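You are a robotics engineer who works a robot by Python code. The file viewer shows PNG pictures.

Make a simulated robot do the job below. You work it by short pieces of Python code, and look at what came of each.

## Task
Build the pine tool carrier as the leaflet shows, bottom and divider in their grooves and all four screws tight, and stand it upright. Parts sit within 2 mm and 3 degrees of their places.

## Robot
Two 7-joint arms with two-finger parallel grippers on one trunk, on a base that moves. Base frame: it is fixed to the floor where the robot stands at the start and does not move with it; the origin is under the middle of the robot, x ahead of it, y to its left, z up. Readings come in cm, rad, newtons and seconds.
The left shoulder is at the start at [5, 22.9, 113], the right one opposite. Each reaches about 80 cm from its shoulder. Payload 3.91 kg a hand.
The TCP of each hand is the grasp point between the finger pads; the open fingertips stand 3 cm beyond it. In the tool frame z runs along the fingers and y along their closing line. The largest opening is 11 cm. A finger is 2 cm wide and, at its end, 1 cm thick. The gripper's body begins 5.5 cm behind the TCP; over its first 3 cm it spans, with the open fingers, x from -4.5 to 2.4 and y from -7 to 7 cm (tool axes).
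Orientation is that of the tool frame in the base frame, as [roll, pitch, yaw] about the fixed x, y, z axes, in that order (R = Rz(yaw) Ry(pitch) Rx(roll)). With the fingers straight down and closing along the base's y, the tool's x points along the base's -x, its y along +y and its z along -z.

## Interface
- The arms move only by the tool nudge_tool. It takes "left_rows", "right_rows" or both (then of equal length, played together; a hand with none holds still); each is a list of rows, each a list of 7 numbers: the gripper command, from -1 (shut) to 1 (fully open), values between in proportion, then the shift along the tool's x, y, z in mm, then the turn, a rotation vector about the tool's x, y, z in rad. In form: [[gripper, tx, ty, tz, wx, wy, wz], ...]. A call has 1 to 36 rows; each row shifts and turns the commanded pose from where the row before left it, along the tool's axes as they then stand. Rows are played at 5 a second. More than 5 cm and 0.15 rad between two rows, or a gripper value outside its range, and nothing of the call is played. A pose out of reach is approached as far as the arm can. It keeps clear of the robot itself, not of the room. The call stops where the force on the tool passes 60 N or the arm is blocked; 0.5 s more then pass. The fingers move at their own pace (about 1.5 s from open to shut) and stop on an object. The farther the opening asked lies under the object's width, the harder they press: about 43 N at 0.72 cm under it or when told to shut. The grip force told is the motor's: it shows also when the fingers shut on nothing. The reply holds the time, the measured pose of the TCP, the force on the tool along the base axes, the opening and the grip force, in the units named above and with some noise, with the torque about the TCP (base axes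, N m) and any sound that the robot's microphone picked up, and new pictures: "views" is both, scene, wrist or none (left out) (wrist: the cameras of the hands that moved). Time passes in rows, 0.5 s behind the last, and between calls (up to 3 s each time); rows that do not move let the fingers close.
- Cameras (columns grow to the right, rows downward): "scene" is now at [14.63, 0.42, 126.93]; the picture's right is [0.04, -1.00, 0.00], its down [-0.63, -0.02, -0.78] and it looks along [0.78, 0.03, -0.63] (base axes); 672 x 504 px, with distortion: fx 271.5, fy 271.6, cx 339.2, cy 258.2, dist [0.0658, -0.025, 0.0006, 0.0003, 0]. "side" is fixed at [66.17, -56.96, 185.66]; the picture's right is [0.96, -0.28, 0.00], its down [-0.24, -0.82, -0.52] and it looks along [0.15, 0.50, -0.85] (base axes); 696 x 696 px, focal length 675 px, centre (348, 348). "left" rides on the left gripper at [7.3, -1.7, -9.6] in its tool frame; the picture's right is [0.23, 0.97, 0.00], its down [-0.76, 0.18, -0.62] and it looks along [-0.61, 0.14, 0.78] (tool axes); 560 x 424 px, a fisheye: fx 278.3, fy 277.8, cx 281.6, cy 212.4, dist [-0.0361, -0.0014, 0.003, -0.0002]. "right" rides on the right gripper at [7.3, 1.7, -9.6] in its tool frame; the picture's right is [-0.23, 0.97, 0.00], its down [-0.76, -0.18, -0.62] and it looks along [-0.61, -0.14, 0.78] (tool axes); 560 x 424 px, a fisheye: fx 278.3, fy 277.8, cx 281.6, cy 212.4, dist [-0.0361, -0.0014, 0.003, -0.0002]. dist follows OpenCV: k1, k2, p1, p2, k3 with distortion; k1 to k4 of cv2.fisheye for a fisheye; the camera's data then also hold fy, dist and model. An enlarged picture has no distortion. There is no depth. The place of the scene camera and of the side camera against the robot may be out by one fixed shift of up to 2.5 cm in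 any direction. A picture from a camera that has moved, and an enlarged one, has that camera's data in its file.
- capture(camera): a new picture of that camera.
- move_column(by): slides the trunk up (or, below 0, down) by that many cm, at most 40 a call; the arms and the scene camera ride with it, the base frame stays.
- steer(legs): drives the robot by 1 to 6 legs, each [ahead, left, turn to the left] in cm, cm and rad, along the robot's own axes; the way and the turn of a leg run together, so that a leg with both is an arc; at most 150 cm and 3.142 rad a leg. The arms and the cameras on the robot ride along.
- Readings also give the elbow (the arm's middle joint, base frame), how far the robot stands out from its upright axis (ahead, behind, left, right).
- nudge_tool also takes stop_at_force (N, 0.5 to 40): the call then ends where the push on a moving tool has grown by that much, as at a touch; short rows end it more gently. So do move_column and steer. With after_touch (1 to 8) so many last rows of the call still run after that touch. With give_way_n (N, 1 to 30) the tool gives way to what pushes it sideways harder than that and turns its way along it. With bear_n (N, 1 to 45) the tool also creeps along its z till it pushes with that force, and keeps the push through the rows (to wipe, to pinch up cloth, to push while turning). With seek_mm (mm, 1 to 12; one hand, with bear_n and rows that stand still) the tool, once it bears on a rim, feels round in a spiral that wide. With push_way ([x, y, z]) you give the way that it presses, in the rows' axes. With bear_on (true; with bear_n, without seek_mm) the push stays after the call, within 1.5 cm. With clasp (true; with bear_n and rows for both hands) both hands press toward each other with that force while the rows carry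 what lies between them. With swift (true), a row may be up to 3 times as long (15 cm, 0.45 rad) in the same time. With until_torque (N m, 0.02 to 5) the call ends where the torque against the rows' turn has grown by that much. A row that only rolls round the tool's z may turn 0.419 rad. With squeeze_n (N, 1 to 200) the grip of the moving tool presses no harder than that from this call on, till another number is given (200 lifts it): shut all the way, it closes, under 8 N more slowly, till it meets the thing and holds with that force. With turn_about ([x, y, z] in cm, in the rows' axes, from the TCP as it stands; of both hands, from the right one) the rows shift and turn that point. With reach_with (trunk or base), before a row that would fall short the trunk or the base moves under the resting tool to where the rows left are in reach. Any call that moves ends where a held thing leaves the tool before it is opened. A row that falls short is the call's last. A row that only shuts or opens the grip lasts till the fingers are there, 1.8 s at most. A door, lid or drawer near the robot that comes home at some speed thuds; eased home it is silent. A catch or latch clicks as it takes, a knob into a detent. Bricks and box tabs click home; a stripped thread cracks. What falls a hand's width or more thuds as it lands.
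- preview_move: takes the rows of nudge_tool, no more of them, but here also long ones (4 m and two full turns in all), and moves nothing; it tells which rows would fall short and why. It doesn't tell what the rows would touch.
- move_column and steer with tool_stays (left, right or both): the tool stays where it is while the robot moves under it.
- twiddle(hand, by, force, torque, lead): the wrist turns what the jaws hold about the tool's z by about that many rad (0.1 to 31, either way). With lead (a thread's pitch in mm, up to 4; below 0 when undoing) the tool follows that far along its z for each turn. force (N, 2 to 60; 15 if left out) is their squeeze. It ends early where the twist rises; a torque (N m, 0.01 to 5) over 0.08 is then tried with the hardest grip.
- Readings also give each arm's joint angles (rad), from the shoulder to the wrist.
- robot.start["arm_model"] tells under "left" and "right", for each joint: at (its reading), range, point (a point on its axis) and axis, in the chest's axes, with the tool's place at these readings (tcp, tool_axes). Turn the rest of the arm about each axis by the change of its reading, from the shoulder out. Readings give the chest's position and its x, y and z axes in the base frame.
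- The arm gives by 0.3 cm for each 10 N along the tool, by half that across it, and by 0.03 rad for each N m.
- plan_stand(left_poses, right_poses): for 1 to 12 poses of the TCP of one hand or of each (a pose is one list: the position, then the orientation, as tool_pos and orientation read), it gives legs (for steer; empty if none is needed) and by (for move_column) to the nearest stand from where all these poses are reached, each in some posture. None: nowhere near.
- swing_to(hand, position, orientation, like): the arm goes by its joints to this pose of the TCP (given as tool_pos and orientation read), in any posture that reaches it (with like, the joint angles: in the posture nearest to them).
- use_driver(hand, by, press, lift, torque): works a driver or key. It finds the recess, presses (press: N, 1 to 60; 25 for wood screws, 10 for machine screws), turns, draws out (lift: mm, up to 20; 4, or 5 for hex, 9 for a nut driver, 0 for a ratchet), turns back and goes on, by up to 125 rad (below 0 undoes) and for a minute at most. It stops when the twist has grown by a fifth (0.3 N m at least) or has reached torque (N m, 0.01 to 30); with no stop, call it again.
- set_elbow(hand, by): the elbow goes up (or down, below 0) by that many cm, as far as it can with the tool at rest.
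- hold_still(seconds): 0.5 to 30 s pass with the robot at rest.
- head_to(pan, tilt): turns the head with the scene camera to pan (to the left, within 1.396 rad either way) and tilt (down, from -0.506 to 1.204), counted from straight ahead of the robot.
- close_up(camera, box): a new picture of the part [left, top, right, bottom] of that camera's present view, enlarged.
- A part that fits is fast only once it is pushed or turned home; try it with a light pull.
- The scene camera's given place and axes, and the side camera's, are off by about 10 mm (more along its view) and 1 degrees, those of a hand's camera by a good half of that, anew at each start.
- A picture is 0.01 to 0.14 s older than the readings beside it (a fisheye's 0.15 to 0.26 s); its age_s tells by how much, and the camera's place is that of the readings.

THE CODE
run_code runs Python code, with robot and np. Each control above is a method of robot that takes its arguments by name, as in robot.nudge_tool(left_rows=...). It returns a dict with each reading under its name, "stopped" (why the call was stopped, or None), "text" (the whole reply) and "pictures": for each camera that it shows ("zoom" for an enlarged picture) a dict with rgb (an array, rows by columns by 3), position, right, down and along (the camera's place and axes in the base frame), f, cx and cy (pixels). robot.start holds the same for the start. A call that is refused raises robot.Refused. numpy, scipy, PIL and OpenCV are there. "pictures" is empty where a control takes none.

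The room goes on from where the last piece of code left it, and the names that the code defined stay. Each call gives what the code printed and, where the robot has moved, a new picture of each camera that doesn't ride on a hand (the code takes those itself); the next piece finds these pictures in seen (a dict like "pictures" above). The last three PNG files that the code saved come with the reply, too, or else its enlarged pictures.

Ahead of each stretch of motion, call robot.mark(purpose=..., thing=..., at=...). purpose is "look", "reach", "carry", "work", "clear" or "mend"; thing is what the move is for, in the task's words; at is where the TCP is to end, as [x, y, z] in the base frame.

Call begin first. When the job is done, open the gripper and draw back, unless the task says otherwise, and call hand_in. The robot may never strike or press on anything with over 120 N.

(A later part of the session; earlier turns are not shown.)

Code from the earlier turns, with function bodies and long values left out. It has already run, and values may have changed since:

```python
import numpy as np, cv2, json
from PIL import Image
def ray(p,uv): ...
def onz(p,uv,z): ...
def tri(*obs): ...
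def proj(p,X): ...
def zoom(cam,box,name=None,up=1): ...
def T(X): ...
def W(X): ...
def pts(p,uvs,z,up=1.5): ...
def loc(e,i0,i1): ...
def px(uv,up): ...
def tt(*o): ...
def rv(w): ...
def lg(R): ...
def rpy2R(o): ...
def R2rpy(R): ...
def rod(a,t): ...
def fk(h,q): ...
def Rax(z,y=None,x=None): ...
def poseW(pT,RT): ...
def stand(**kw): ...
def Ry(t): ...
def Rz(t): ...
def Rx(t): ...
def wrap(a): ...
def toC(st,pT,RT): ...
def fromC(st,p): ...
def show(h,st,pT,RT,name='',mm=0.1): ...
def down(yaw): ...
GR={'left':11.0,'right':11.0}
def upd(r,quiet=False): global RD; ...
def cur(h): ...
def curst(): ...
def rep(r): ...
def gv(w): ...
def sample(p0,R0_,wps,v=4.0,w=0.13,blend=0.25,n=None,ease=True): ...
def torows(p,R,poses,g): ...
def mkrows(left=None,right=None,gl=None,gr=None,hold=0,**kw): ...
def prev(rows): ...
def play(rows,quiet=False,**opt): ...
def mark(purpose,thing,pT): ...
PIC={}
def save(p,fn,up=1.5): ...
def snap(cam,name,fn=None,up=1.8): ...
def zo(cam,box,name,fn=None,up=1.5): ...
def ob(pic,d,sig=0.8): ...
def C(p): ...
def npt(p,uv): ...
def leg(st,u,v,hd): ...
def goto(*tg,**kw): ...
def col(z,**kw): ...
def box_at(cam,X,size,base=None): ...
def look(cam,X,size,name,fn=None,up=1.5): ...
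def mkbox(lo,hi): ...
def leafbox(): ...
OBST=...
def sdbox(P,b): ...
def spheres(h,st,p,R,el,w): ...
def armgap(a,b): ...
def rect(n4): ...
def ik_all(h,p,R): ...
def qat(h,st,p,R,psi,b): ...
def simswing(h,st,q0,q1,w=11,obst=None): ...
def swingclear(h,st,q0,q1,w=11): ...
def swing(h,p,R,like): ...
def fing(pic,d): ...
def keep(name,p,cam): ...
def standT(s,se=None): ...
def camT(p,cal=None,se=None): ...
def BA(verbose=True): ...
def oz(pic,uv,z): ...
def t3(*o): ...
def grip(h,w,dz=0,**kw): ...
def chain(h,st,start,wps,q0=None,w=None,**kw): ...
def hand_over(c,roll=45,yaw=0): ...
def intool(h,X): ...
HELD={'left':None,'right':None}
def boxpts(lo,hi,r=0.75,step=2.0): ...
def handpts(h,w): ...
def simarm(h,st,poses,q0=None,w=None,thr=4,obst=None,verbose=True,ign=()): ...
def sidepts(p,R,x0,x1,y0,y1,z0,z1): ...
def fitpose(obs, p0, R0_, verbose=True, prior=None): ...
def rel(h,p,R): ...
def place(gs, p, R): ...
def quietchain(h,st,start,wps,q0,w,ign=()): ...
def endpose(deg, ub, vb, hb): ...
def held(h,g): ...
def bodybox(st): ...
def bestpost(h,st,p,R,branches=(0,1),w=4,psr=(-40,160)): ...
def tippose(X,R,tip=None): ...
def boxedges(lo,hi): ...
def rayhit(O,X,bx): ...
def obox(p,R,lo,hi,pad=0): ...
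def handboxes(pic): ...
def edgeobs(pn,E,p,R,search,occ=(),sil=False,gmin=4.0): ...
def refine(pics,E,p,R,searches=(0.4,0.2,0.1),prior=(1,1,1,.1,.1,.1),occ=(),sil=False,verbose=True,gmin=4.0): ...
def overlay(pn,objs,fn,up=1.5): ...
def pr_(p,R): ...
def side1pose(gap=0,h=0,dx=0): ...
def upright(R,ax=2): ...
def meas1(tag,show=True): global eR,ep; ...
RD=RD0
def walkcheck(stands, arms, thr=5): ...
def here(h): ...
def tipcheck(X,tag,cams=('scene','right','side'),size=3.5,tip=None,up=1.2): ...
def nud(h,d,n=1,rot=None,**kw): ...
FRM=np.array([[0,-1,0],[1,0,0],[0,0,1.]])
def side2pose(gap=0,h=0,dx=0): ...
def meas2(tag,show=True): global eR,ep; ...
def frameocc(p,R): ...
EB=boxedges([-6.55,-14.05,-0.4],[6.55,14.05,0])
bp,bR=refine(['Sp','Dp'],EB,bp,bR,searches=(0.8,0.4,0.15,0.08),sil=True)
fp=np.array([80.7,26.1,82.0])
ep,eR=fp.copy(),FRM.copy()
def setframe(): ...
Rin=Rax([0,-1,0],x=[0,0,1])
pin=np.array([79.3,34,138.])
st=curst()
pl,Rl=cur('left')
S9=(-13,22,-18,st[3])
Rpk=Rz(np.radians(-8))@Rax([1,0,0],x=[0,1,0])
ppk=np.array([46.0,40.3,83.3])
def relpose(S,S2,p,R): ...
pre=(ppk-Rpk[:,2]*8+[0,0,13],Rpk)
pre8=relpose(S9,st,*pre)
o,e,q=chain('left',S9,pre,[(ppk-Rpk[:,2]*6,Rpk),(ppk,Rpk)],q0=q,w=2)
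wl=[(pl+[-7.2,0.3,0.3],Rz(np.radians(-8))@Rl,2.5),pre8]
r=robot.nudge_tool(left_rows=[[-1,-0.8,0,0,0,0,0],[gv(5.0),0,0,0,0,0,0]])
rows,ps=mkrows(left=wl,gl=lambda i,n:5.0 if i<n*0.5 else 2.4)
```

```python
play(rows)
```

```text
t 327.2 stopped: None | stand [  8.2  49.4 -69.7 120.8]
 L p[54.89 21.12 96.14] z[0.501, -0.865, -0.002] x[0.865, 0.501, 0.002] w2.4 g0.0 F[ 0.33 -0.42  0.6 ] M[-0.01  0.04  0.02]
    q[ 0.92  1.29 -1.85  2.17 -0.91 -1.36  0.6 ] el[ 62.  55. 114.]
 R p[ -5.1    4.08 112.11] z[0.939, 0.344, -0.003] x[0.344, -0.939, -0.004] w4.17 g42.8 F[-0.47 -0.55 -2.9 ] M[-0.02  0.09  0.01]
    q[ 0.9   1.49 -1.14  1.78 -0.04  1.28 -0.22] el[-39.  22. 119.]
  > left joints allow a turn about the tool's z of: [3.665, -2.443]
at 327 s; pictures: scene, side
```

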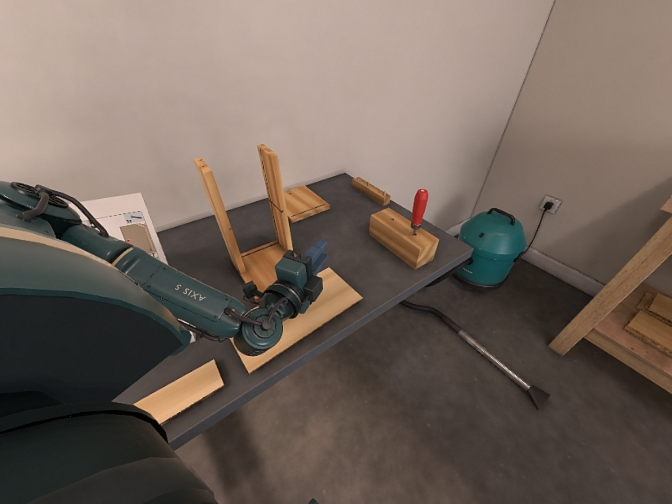

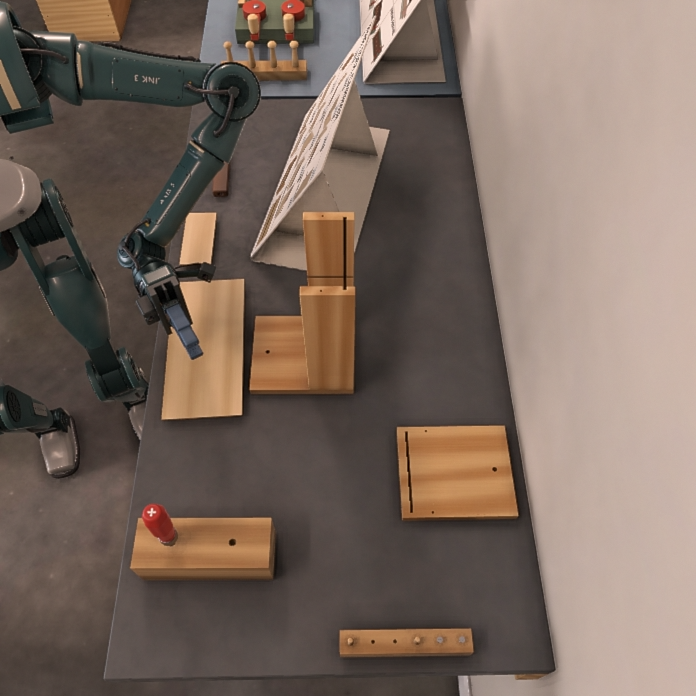

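```python
p,R=cur('left')
look('scene',p-R[:,2]*1.5,12,'F1','a.png',1.8);look('left',p+R[:,2]*0,10,'F2','b.png',1.8);look('side',p-R[:,2]*1.5,12,'F3','c.png',1.4)
w=RD['left_width']
for n in('F1','F2'):
    c=C(n);im=Image.fromarray(PIC[n]['rgb']).resize((int(PIC[n]['rgb'].shape[1]*1.8),int(PIC[n]['rgb'].shape[0]*1.8)),Image.LANCZOS);im=np.array(im)
    for z in range(-5,4):
        for y in(w/2,w/2+1,-w/2,-w/2-1):
            q=(proj(c,p+R@np.array([1,y,z]))[0]+.5)*1.8-.5;cv2.circle(im,(int(q[0]),int(q[1])),2,(255,0,0) if z==0 else (0,255,0),-1)
    Image.fromarray(im).save('a.png' if n=='F1' else 'b.png')
```

```text
at 327 s; pictures: c.png, a.png, b.png
```

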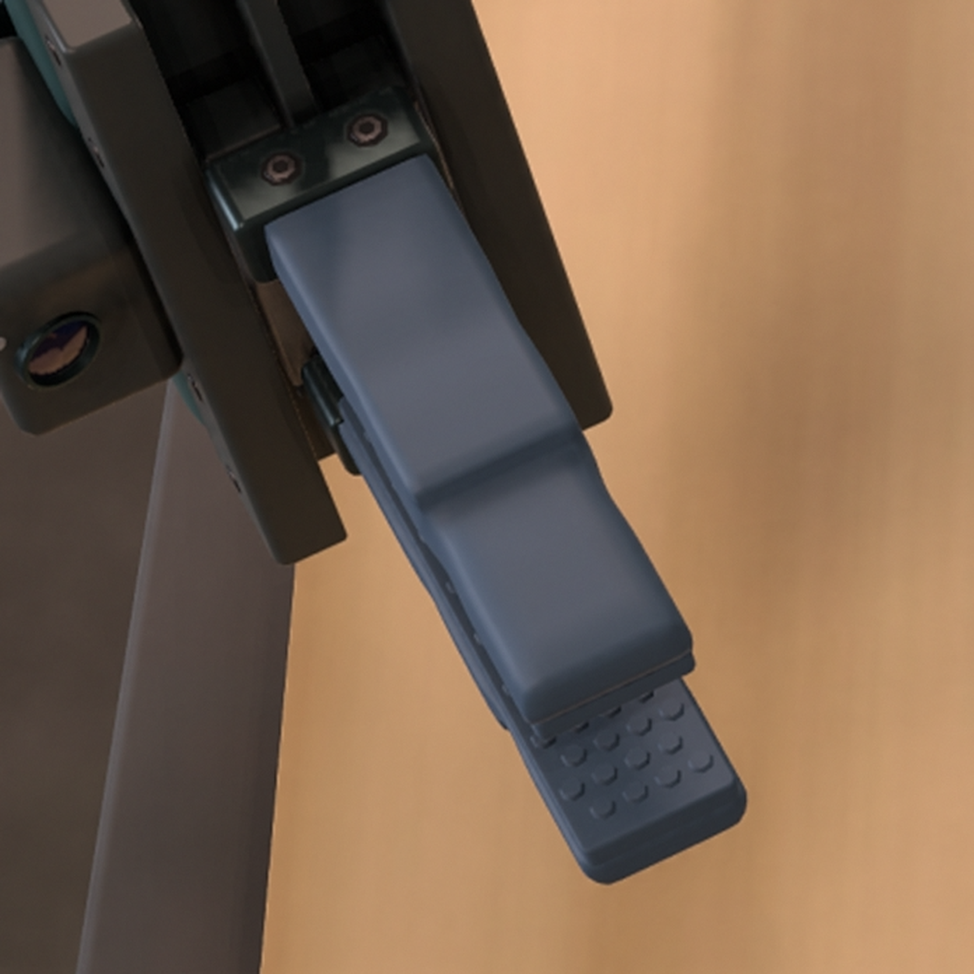

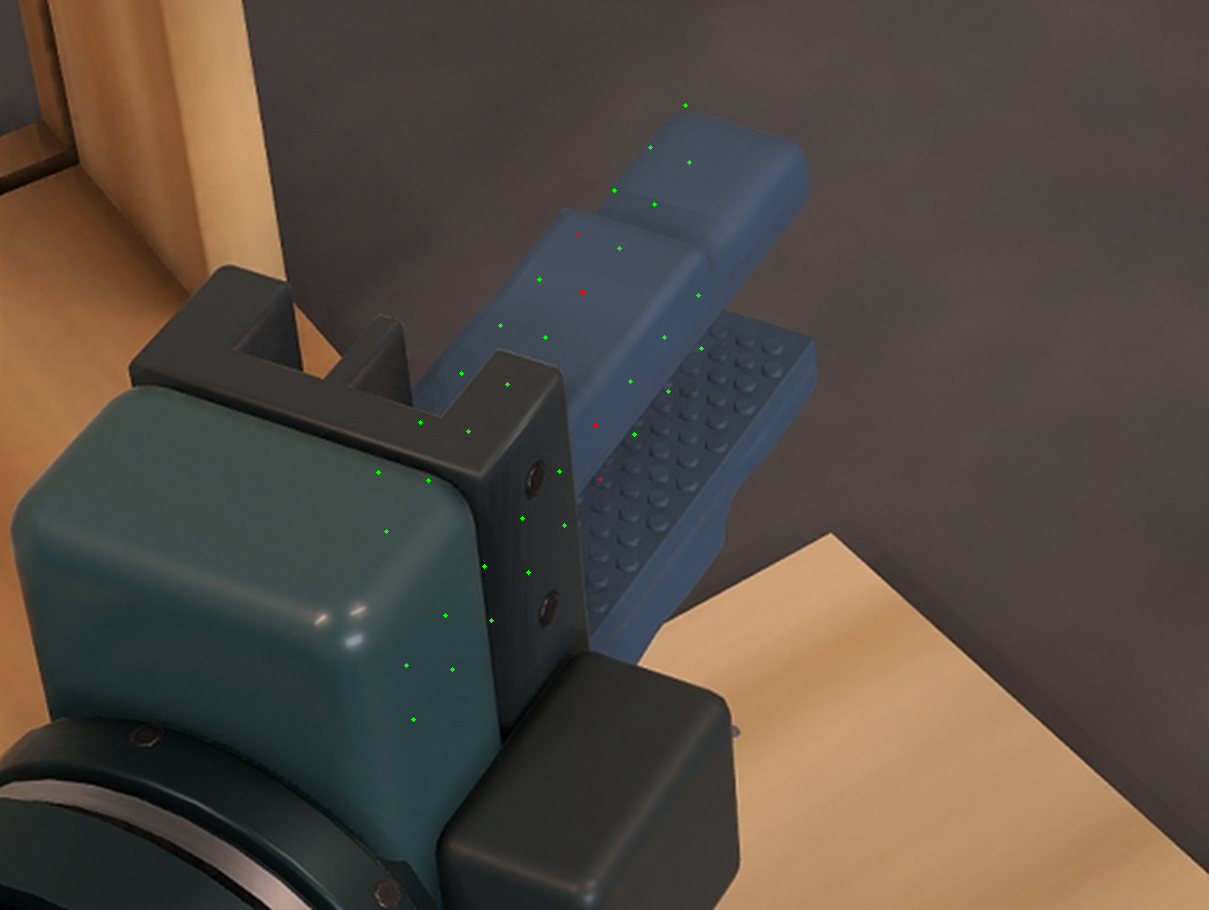

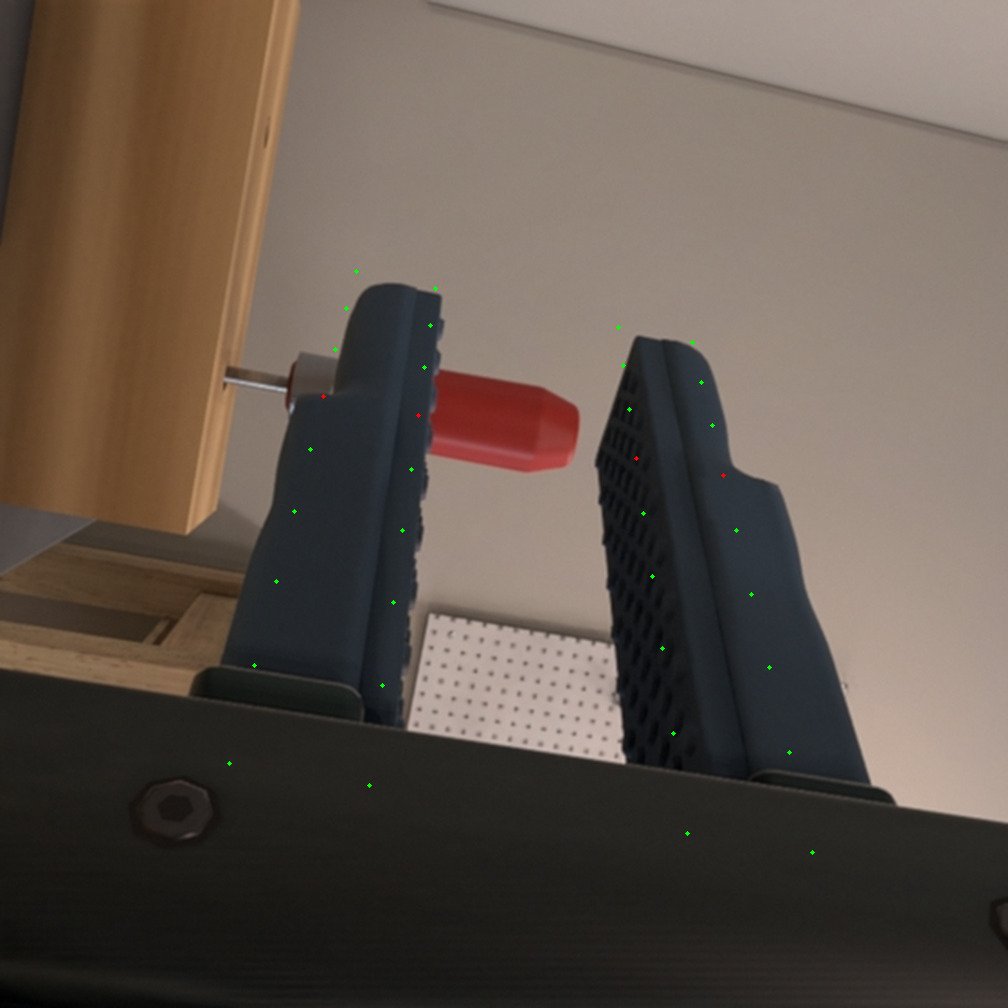

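```python
st=curst();walkcheck([st,S9],{'left':here('left'),'right':here('right')})
mark('reach','bottom',ppk)
goto(S9[:3])
upd(robot.head_to(pan=0.45,tilt=0.6),quiet=True)
```

```text
walk {'hip umax': (33.3, 0)}
t 330.8 stopped: None | stand [-12.5  22.  -16.7 120.9]
 L p[38.31 42.25 96.23] z[0.993, -0.122, -0.003] x[0.122, 0.993, -0.001] w2.4 g0.0 F[ 0.33 -1.15  1.  ] M[-0.02  0.03  0.03]
    q[ 0.92  1.3  -1.85  2.17 -0.91 -1.36  0.6 ] el[ 15.  69. 114.]
 R p[ 15.58 -15.91 112.18] z[0.292, 0.956, -0.004] x[0.956, -0.292, -0.004] w4.17 g42.8 F[-1.03 -0.4  -2.8 ] M[-0.08  0.05  0.01]
    q[ 0.9   1.49 -1.14  1.78 -0.04  1.28 -0.22] el[-19. -32. 119.]
at 332 s; pictures: scene, side
```

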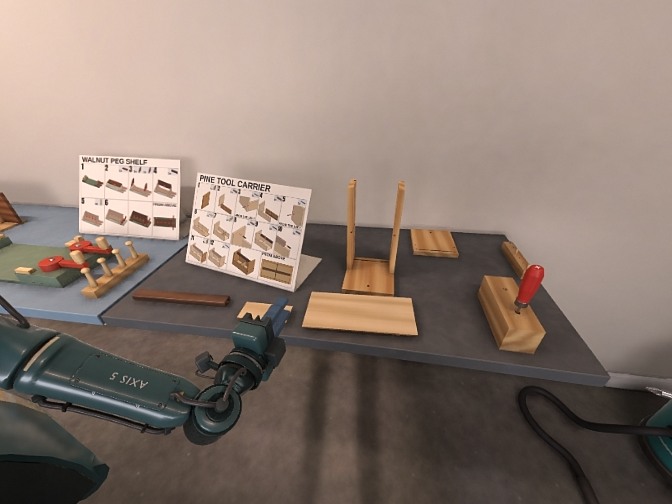

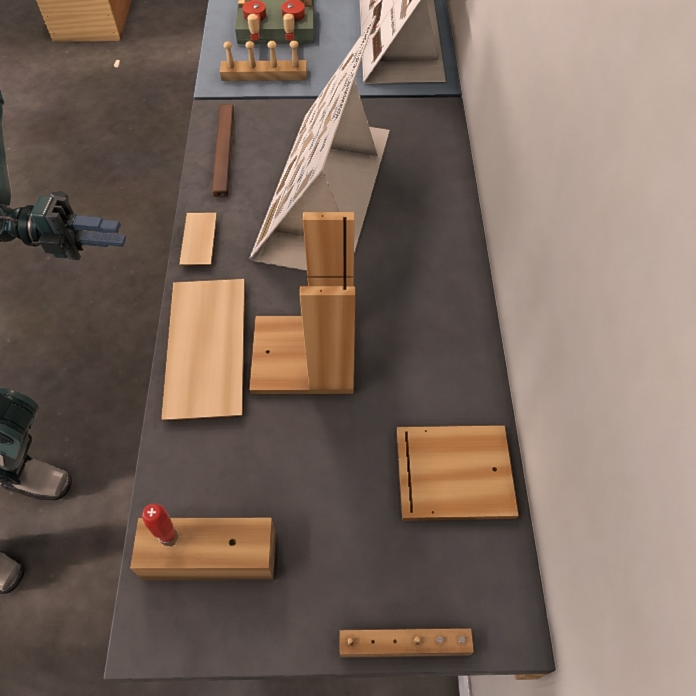

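```python
SP=sidepts(bp,bR,-6.6,6.6,-14,14,-.4,0);look('scene',SP,3,'Sp');look('side',SP,3,'Dp')
look('side',np.array([48,40,83.]),12,'Dc','a.png',1.4);look('scene',np.array([48,36,83.]),20,'Sc','b.png',1.6);look('left',np.array([48,32,83.]),25,'Lc','c.png',1.6)
```

```text
at 332 s; pictures: a.png, b.png, c.png
```

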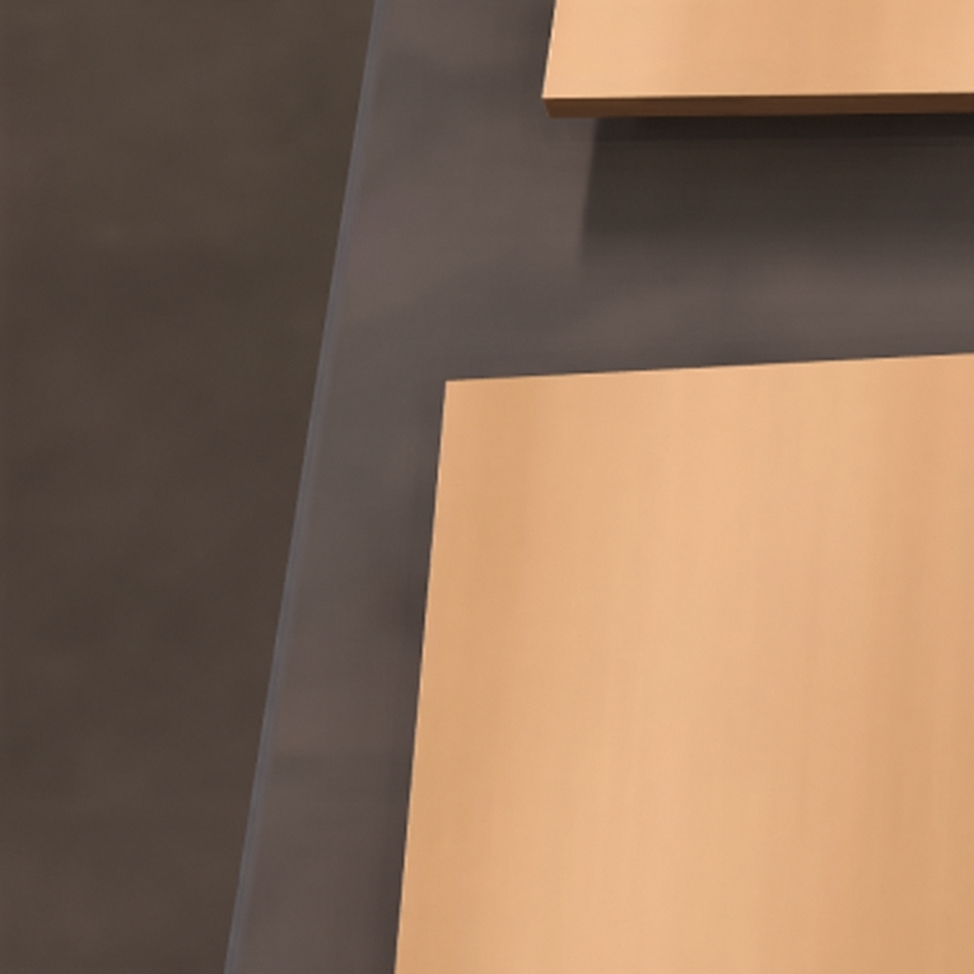

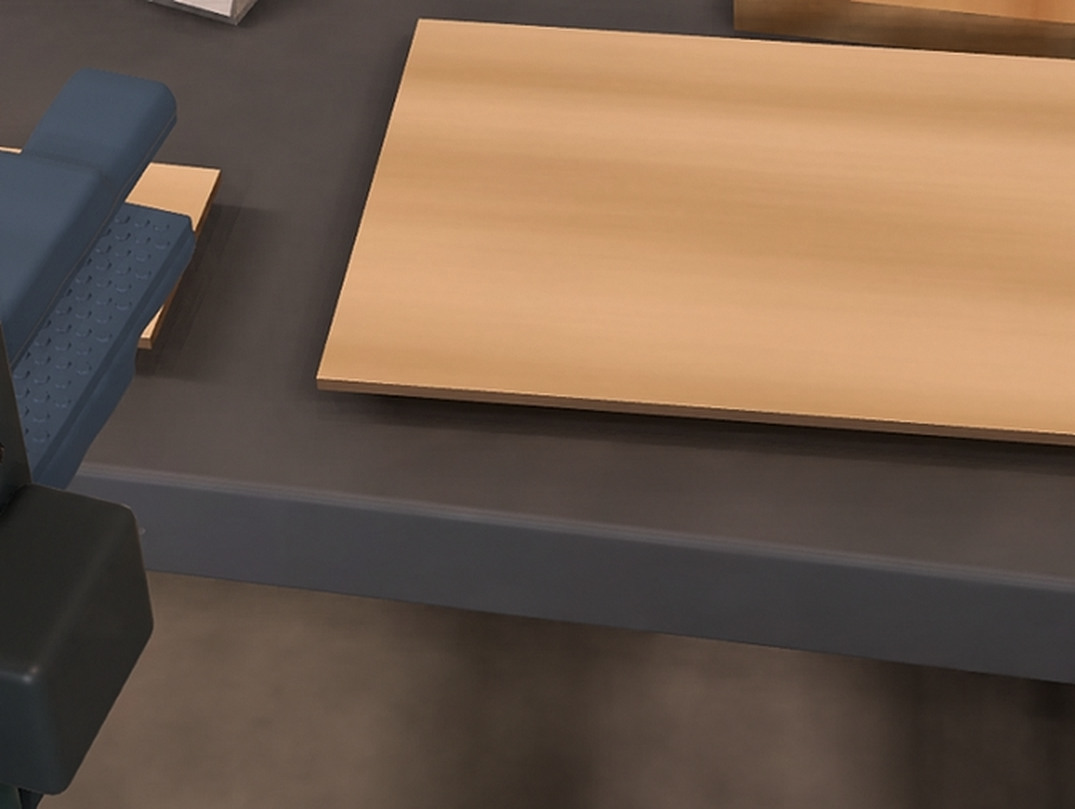

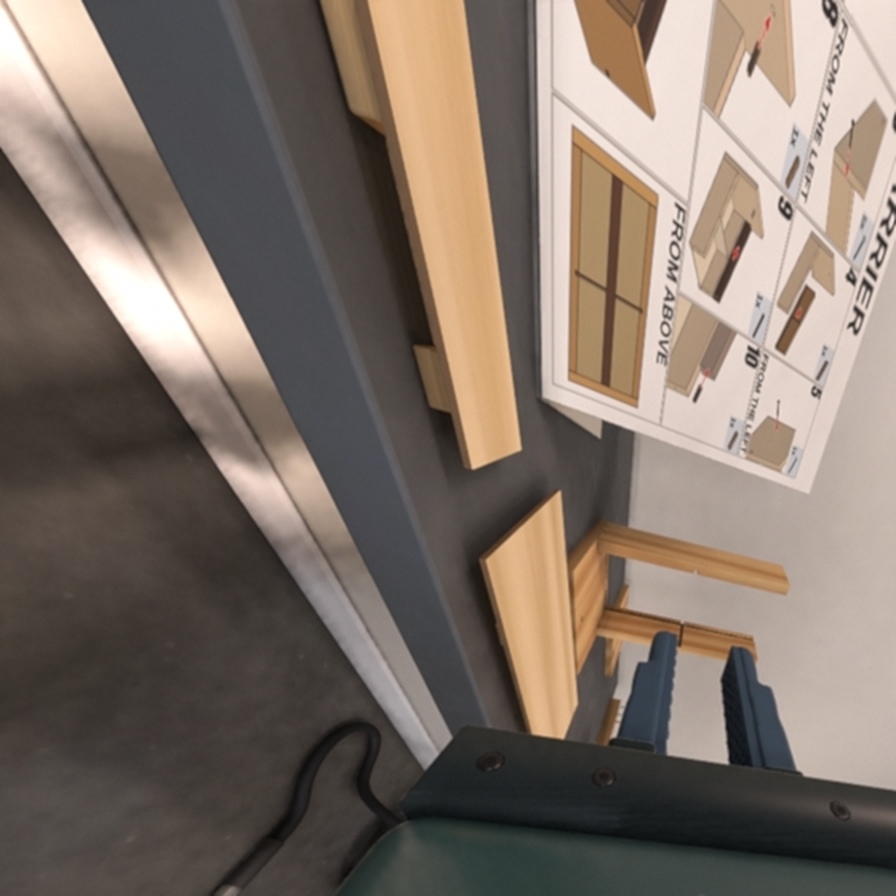

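```python
print(t3(('Dc',(446,381)),('Sc',(317,378))),t3(('Dc',(446,381)),('Sc',(317,378)),('Lc',(481,558))))
print('edge',oz('Dc',(375,0),81.85),oz('Dc',(224,973),81.85))
print('near edge',oz('Dc',(446,381),83.58),oz('Dc',(395,973),83.58),'div corner',oz('Dc',(542,98),83.58))
c=C('Sc')
def onplane(pic,uv,n,d):
    o,dd=ray(C(pic),px(uv,PIC[pic].get('up',1)));n=np.array(n,float);return o+dd*(d-o@n)/(dd@n)
print(onplane('Sc',(317,378),[1,0,0],47.35),onplane('Sc',(318,389),[1,0,0],47.35))
print(onplane('Dc',(542,98),[0,1,0],45.43),onplane('Dc',(550,117),[0,1,0],45.43))
for EBx in(EB,):
    bp,bR=refine(['Sp','Dp'],EBx,np.array([54.8,27.7,83.58]),Rz(np.radians(3.4)),searches=(0.3,0.15,0.08),prior=(1,1,.3,.002,.002,.1));pr_(bp,bR)
overlay('Sp',[(EB,bp,bR)],'a.png',1.8);overlay('Dp',[(EB,bp,bR)],'b.png',1.6)
```

```text
(array([47.5 , 41.12, 83.65]), [0.03, 0.03]) (array([47.5 , 41.2 , 83.49]), [0.05, 0.12, 0.1])
edge [45.29 48.41 81.85] [45.44 33.76 81.85]
near edge [47.48 41.14 83.58] [47.99 32.58 83.58] div corner [48.09 45.45 83.58]
[47.35 41.09 83.85] [47.35 41.09 83.47]
[48.1  45.43 83.61] [48.12 45.43 83.24]
edge fit n {'Sp': 195, 'Dp': 268} med|e| mm 0.15 shift [ 0.04 -0.18  0.09] rot [-0.    0.11 -0.01]
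[54.84 27.52 83.67] [[0.9982, -0.0591, 0.002], [0.0591, 0.9982, 0.0], [-0.002, 0.0001, 1.0]]
at 332 s; pictures: a.png, b.png
```

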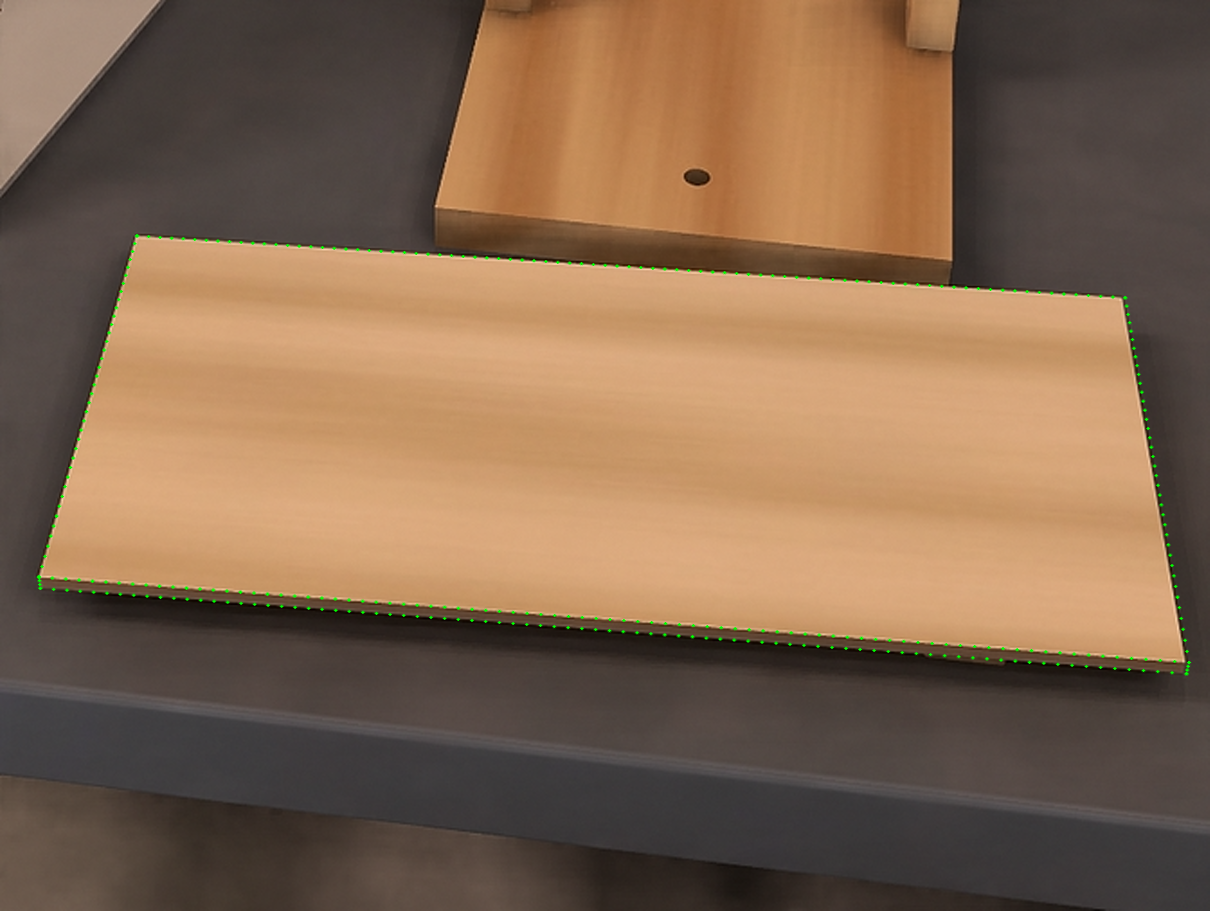

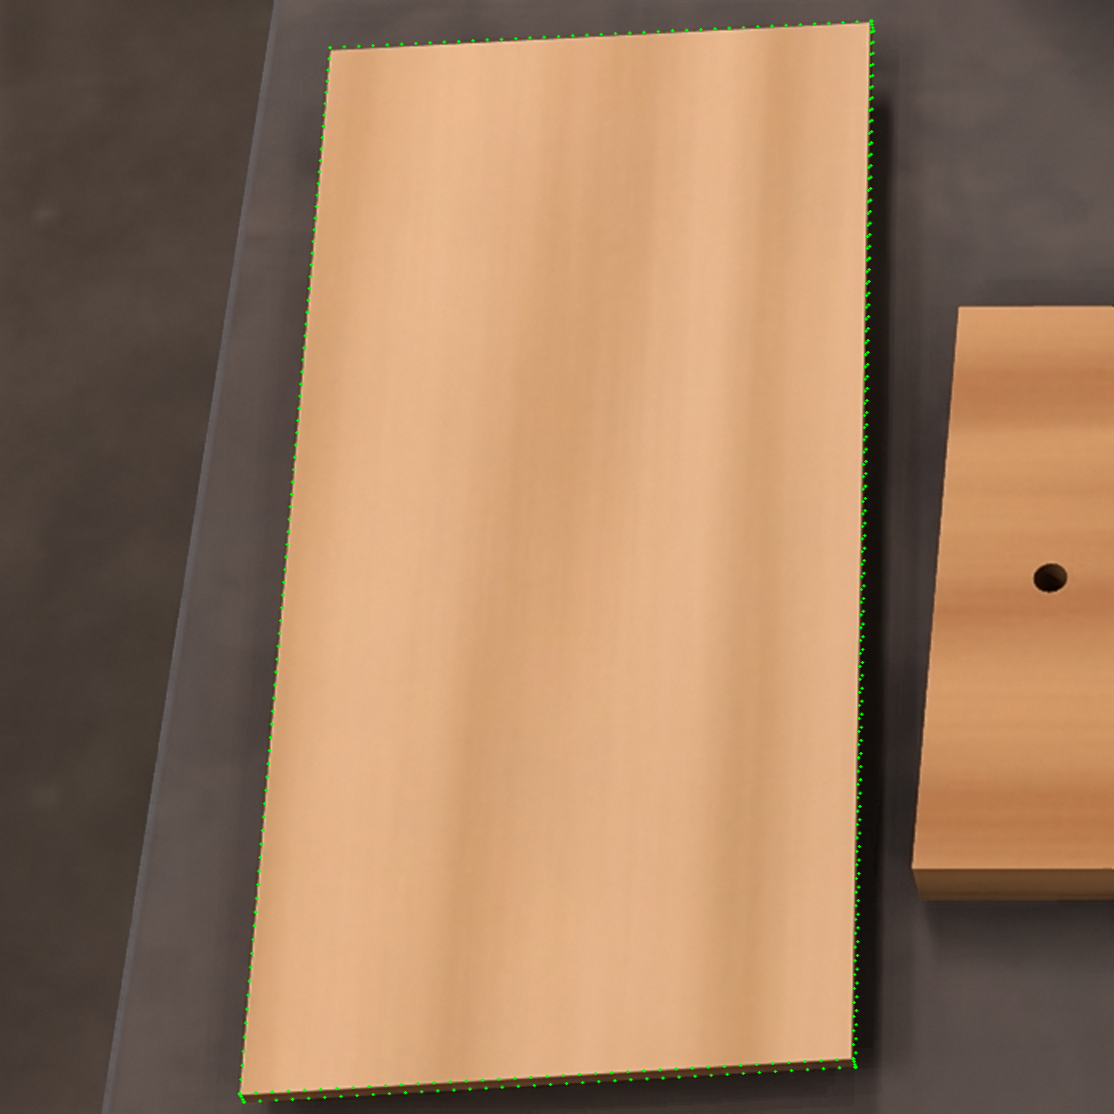

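```python
OBST['table']=mkbox([45.4,-25,78.6],[107.8,96,81.95])
EB=boxedges([-6.5,-14.0,-0.4],[6.5,14.0,0]);bp[2]=83.6
R0_l=Rax([1,0,0],x=[0,1,0]);pA=np.array([41.6,39.55,83.62])
pl,Rl=cur('left')
rows,ps=mkrows(left=[(pA+[-2.0,0.3,1.5],R0_l),(pA,R0_l,1.5)],gl=1.0,hold=1)
a=simarm('left',curst(),ps['left'],w=1);prev(rows);play(rows)
```

```text
left n 9 end q [ 0.8   0.88 -1.9   1.65 -0.84 -1.52  0.77] el [ 20.  60. 106.] psi 105 min margin 0.37 maxstep 0.12 {('table', 'finger'): (1.0, 8), ('bottom', 'finger'): (2.9, 8)}
preview: every row is in reach
t 333.7 stopped: None | stand [-12.4  22.  -16.7 120.8]
 L p[41.62 39.61 83.51] z[1.0, 0.002, -0.003] x[-0.002, 1.0, -0.001] w0.95 g0.1 F[ 0.54 -0.05  0.4 ] M[-0.03 -0.02  0.01]
    q[ 0.76  0.89 -1.84  1.66 -0.86 -1.49  0.75] el[ 19.  61. 105.]
 R p[ 15.61 -15.9  112.18] z[0.292, 0.956, -0.004] x[0.956, -0.292, -0.004] w4.17 g42.9 F[-0.5   0.27 -3.4 ] M[-0.03  0.03  0.  ]
    q[ 0.91  1.49 -1.14  1.78 -0.04  1.28 -0.22] el[-19. -32. 119.]
  > left joints allow a turn about the tool's z of: [4.014, -2.443]
at 334 s; pictures: scene, side
```

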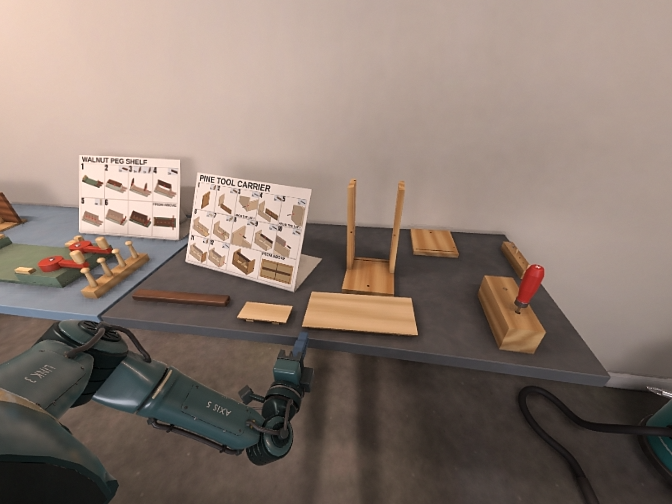

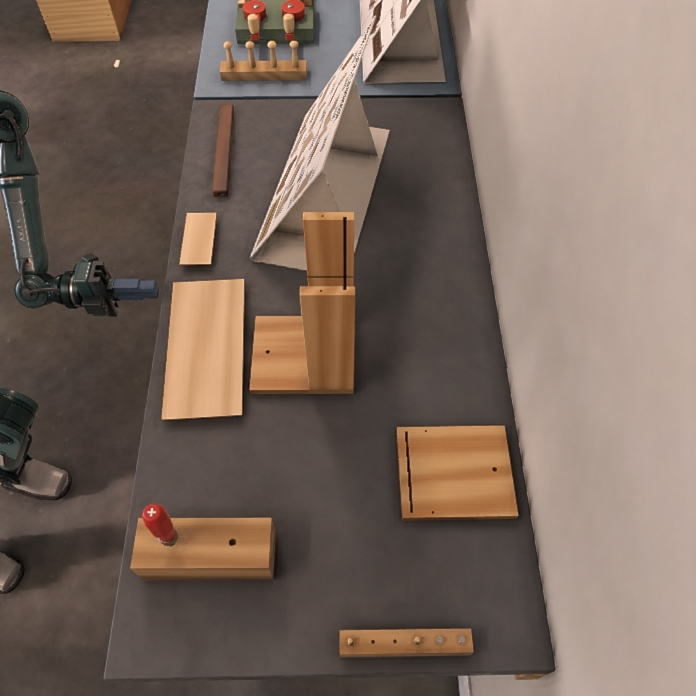

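```python
p,R=cur('left')
look('left',np.array([46,39.8,82.9]),5,'Lc','a.png',1.9);look('scene',np.array([45.5,39.6,83.]),8,'Sc','b.png',1.6);look('side',np.array([45.5,39.6,83.]),9,'Dc','c.png',1.4)
w=RD['left_width']
for n,up in(('Lc',1.9),('Sc',1.6),('Dc',1.4)):
    print(n,np.round((proj(C(n),[p+R@np.array(x) for x in([1,-w/2,3],[1,w/2,3],[-1,-w/2,3],[1,-w/2-1,3])]+[np.array([47.48,41.14,83.6]),np.array([47.48,41.14,83.2])])+.5)*up-.5).tolist())
```

```text
Lc [[593.0, 541.0], [799.0, 584.0], [504.0, 908.0], [371.0, 494.0], [737.0, 213.0], [660.0, 196.0]]
Sc [[409.0, 464.0], [400.0, 396.0], [613.0, 489.0], [417.0, 535.0], [433.0, 190.0], [436.0, 218.0]]
Dc [[398.0, 388.0], [373.0, 324.0], [367.0, 569.0], [423.0, 455.0], [712.0, 302.0], [721.0, 329.0]]
at 334 s; pictures: a.png, b.png, c.png
```

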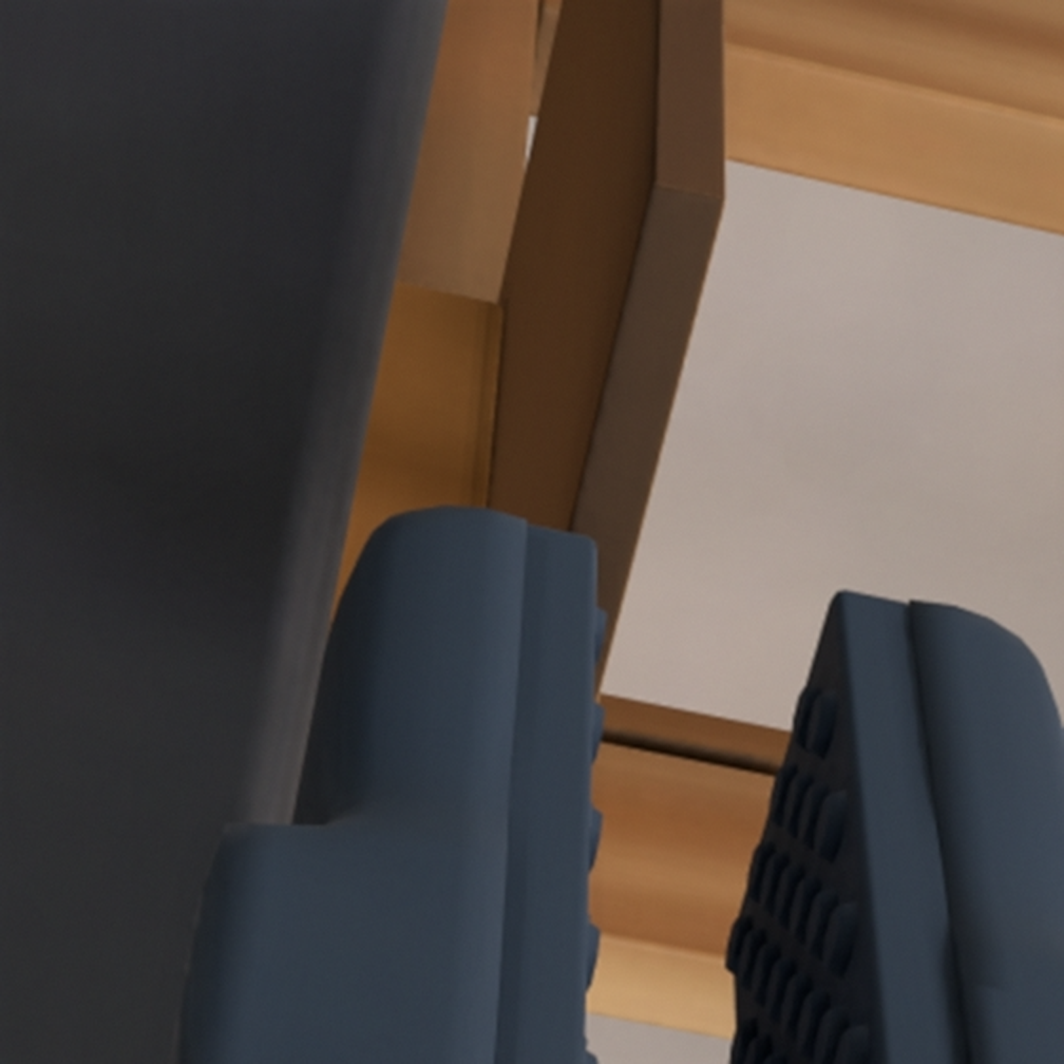

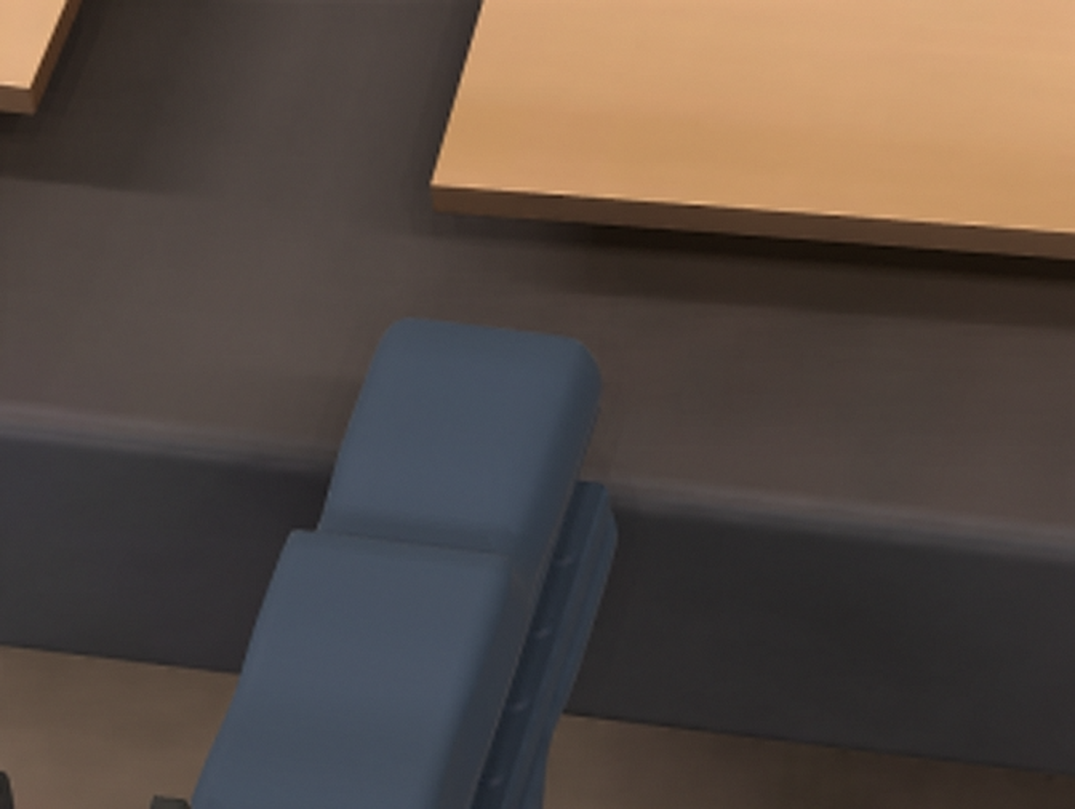

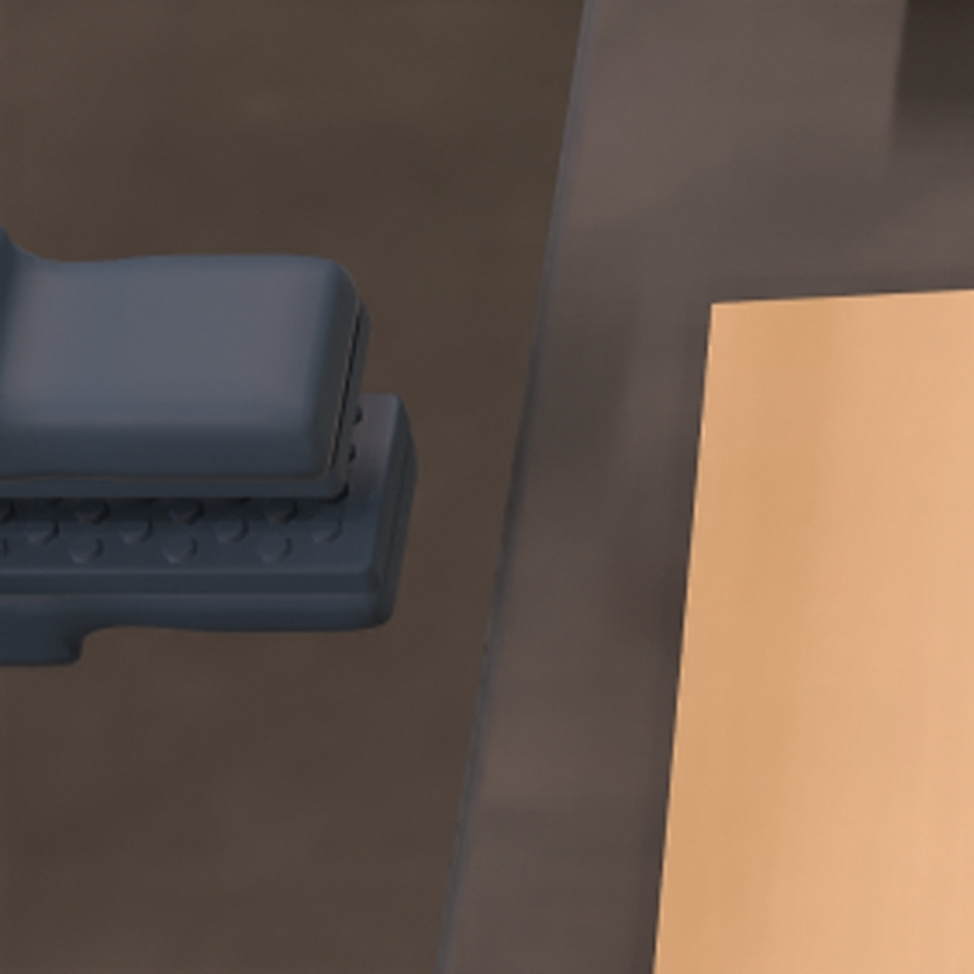

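```python
p,R=cur('left')
rows,ps=mkrows(left=[(p+[2.6,0,-0.03],R,1.0),(p+[3.7,0,-0.03],R,0.3)],ease=False)
play(rows,stop_at_force=4)
```

```text
t 336.4 stopped: stopped in row 7 (left hand): the force on the tool changed by as much as was asked; the commanded pose now lies on the row's line, as far along as the tool got | stand [-12.4  22.  -16.7 120.8]
 L p[45.22 39.69 83.49] z[1.0, 0.001, -0.003] x[-0.001, 1.0, -0.0] w0.95 g0.1 F[-0.14  0.48 -0.8 ] M[-0.01  0.01 -0.01]
    q[ 0.79  0.86 -1.8   1.56 -0.83 -1.4   0.77] el[ 20.  60. 105.]
 R p[ 15.6  -15.9  112.18] z[0.292, 0.956, -0.004] x[0.956, -0.292, -0.004] w4.17 g42.6 F[-0.11  0.38 -3.4 ] M[-0.04  0.03  0.01]
    q[ 0.91  1.49 -1.14  1.78 -0.04  1.28 -0.22] el[-19. -32. 119.]
  > left joints allow a turn about the tool's z of: [4.014, -2.443]
  > stopped in row 7 (left hand): the force on the tool changed by as much as was asked; the commanded pose now lies on the row's line, as far along as the tool got
at 336 s; pictures: scene, side
```

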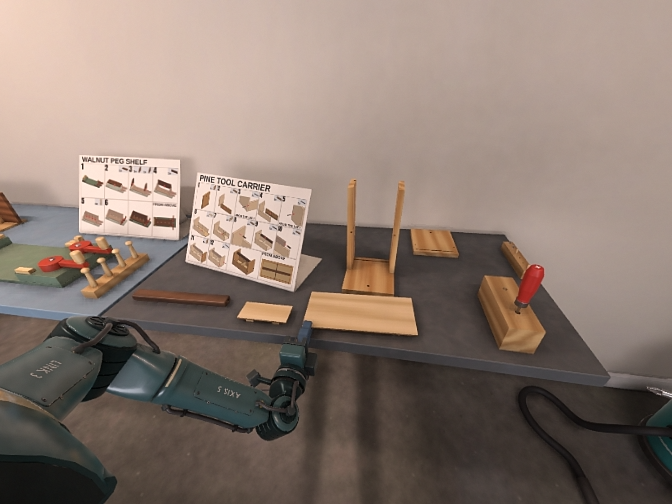

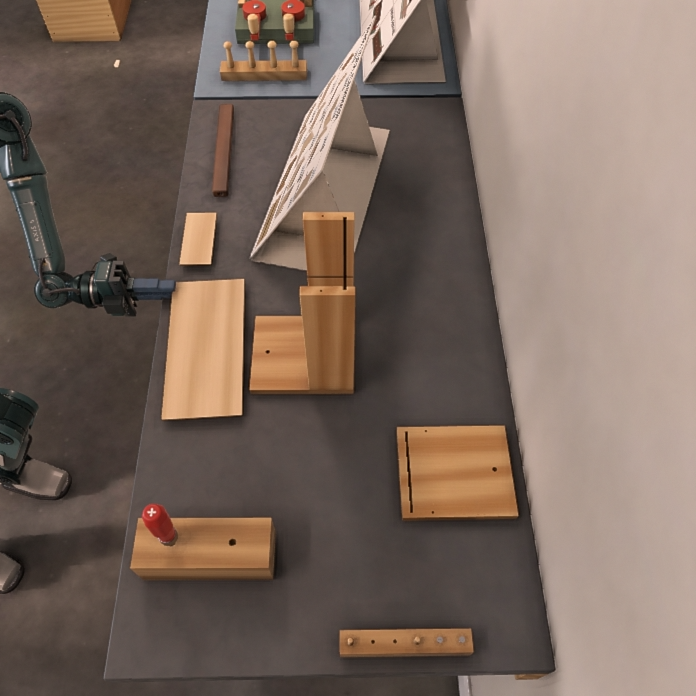

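```python
look('left',np.array([47,40.5,82.9]),5,'Lc','a.png',1.6);look('side',np.array([46.5,39.6,83.]),9,'Dc','c.png',1.3)
```

```text
at 336 s; pictures: a.png, c.png
```

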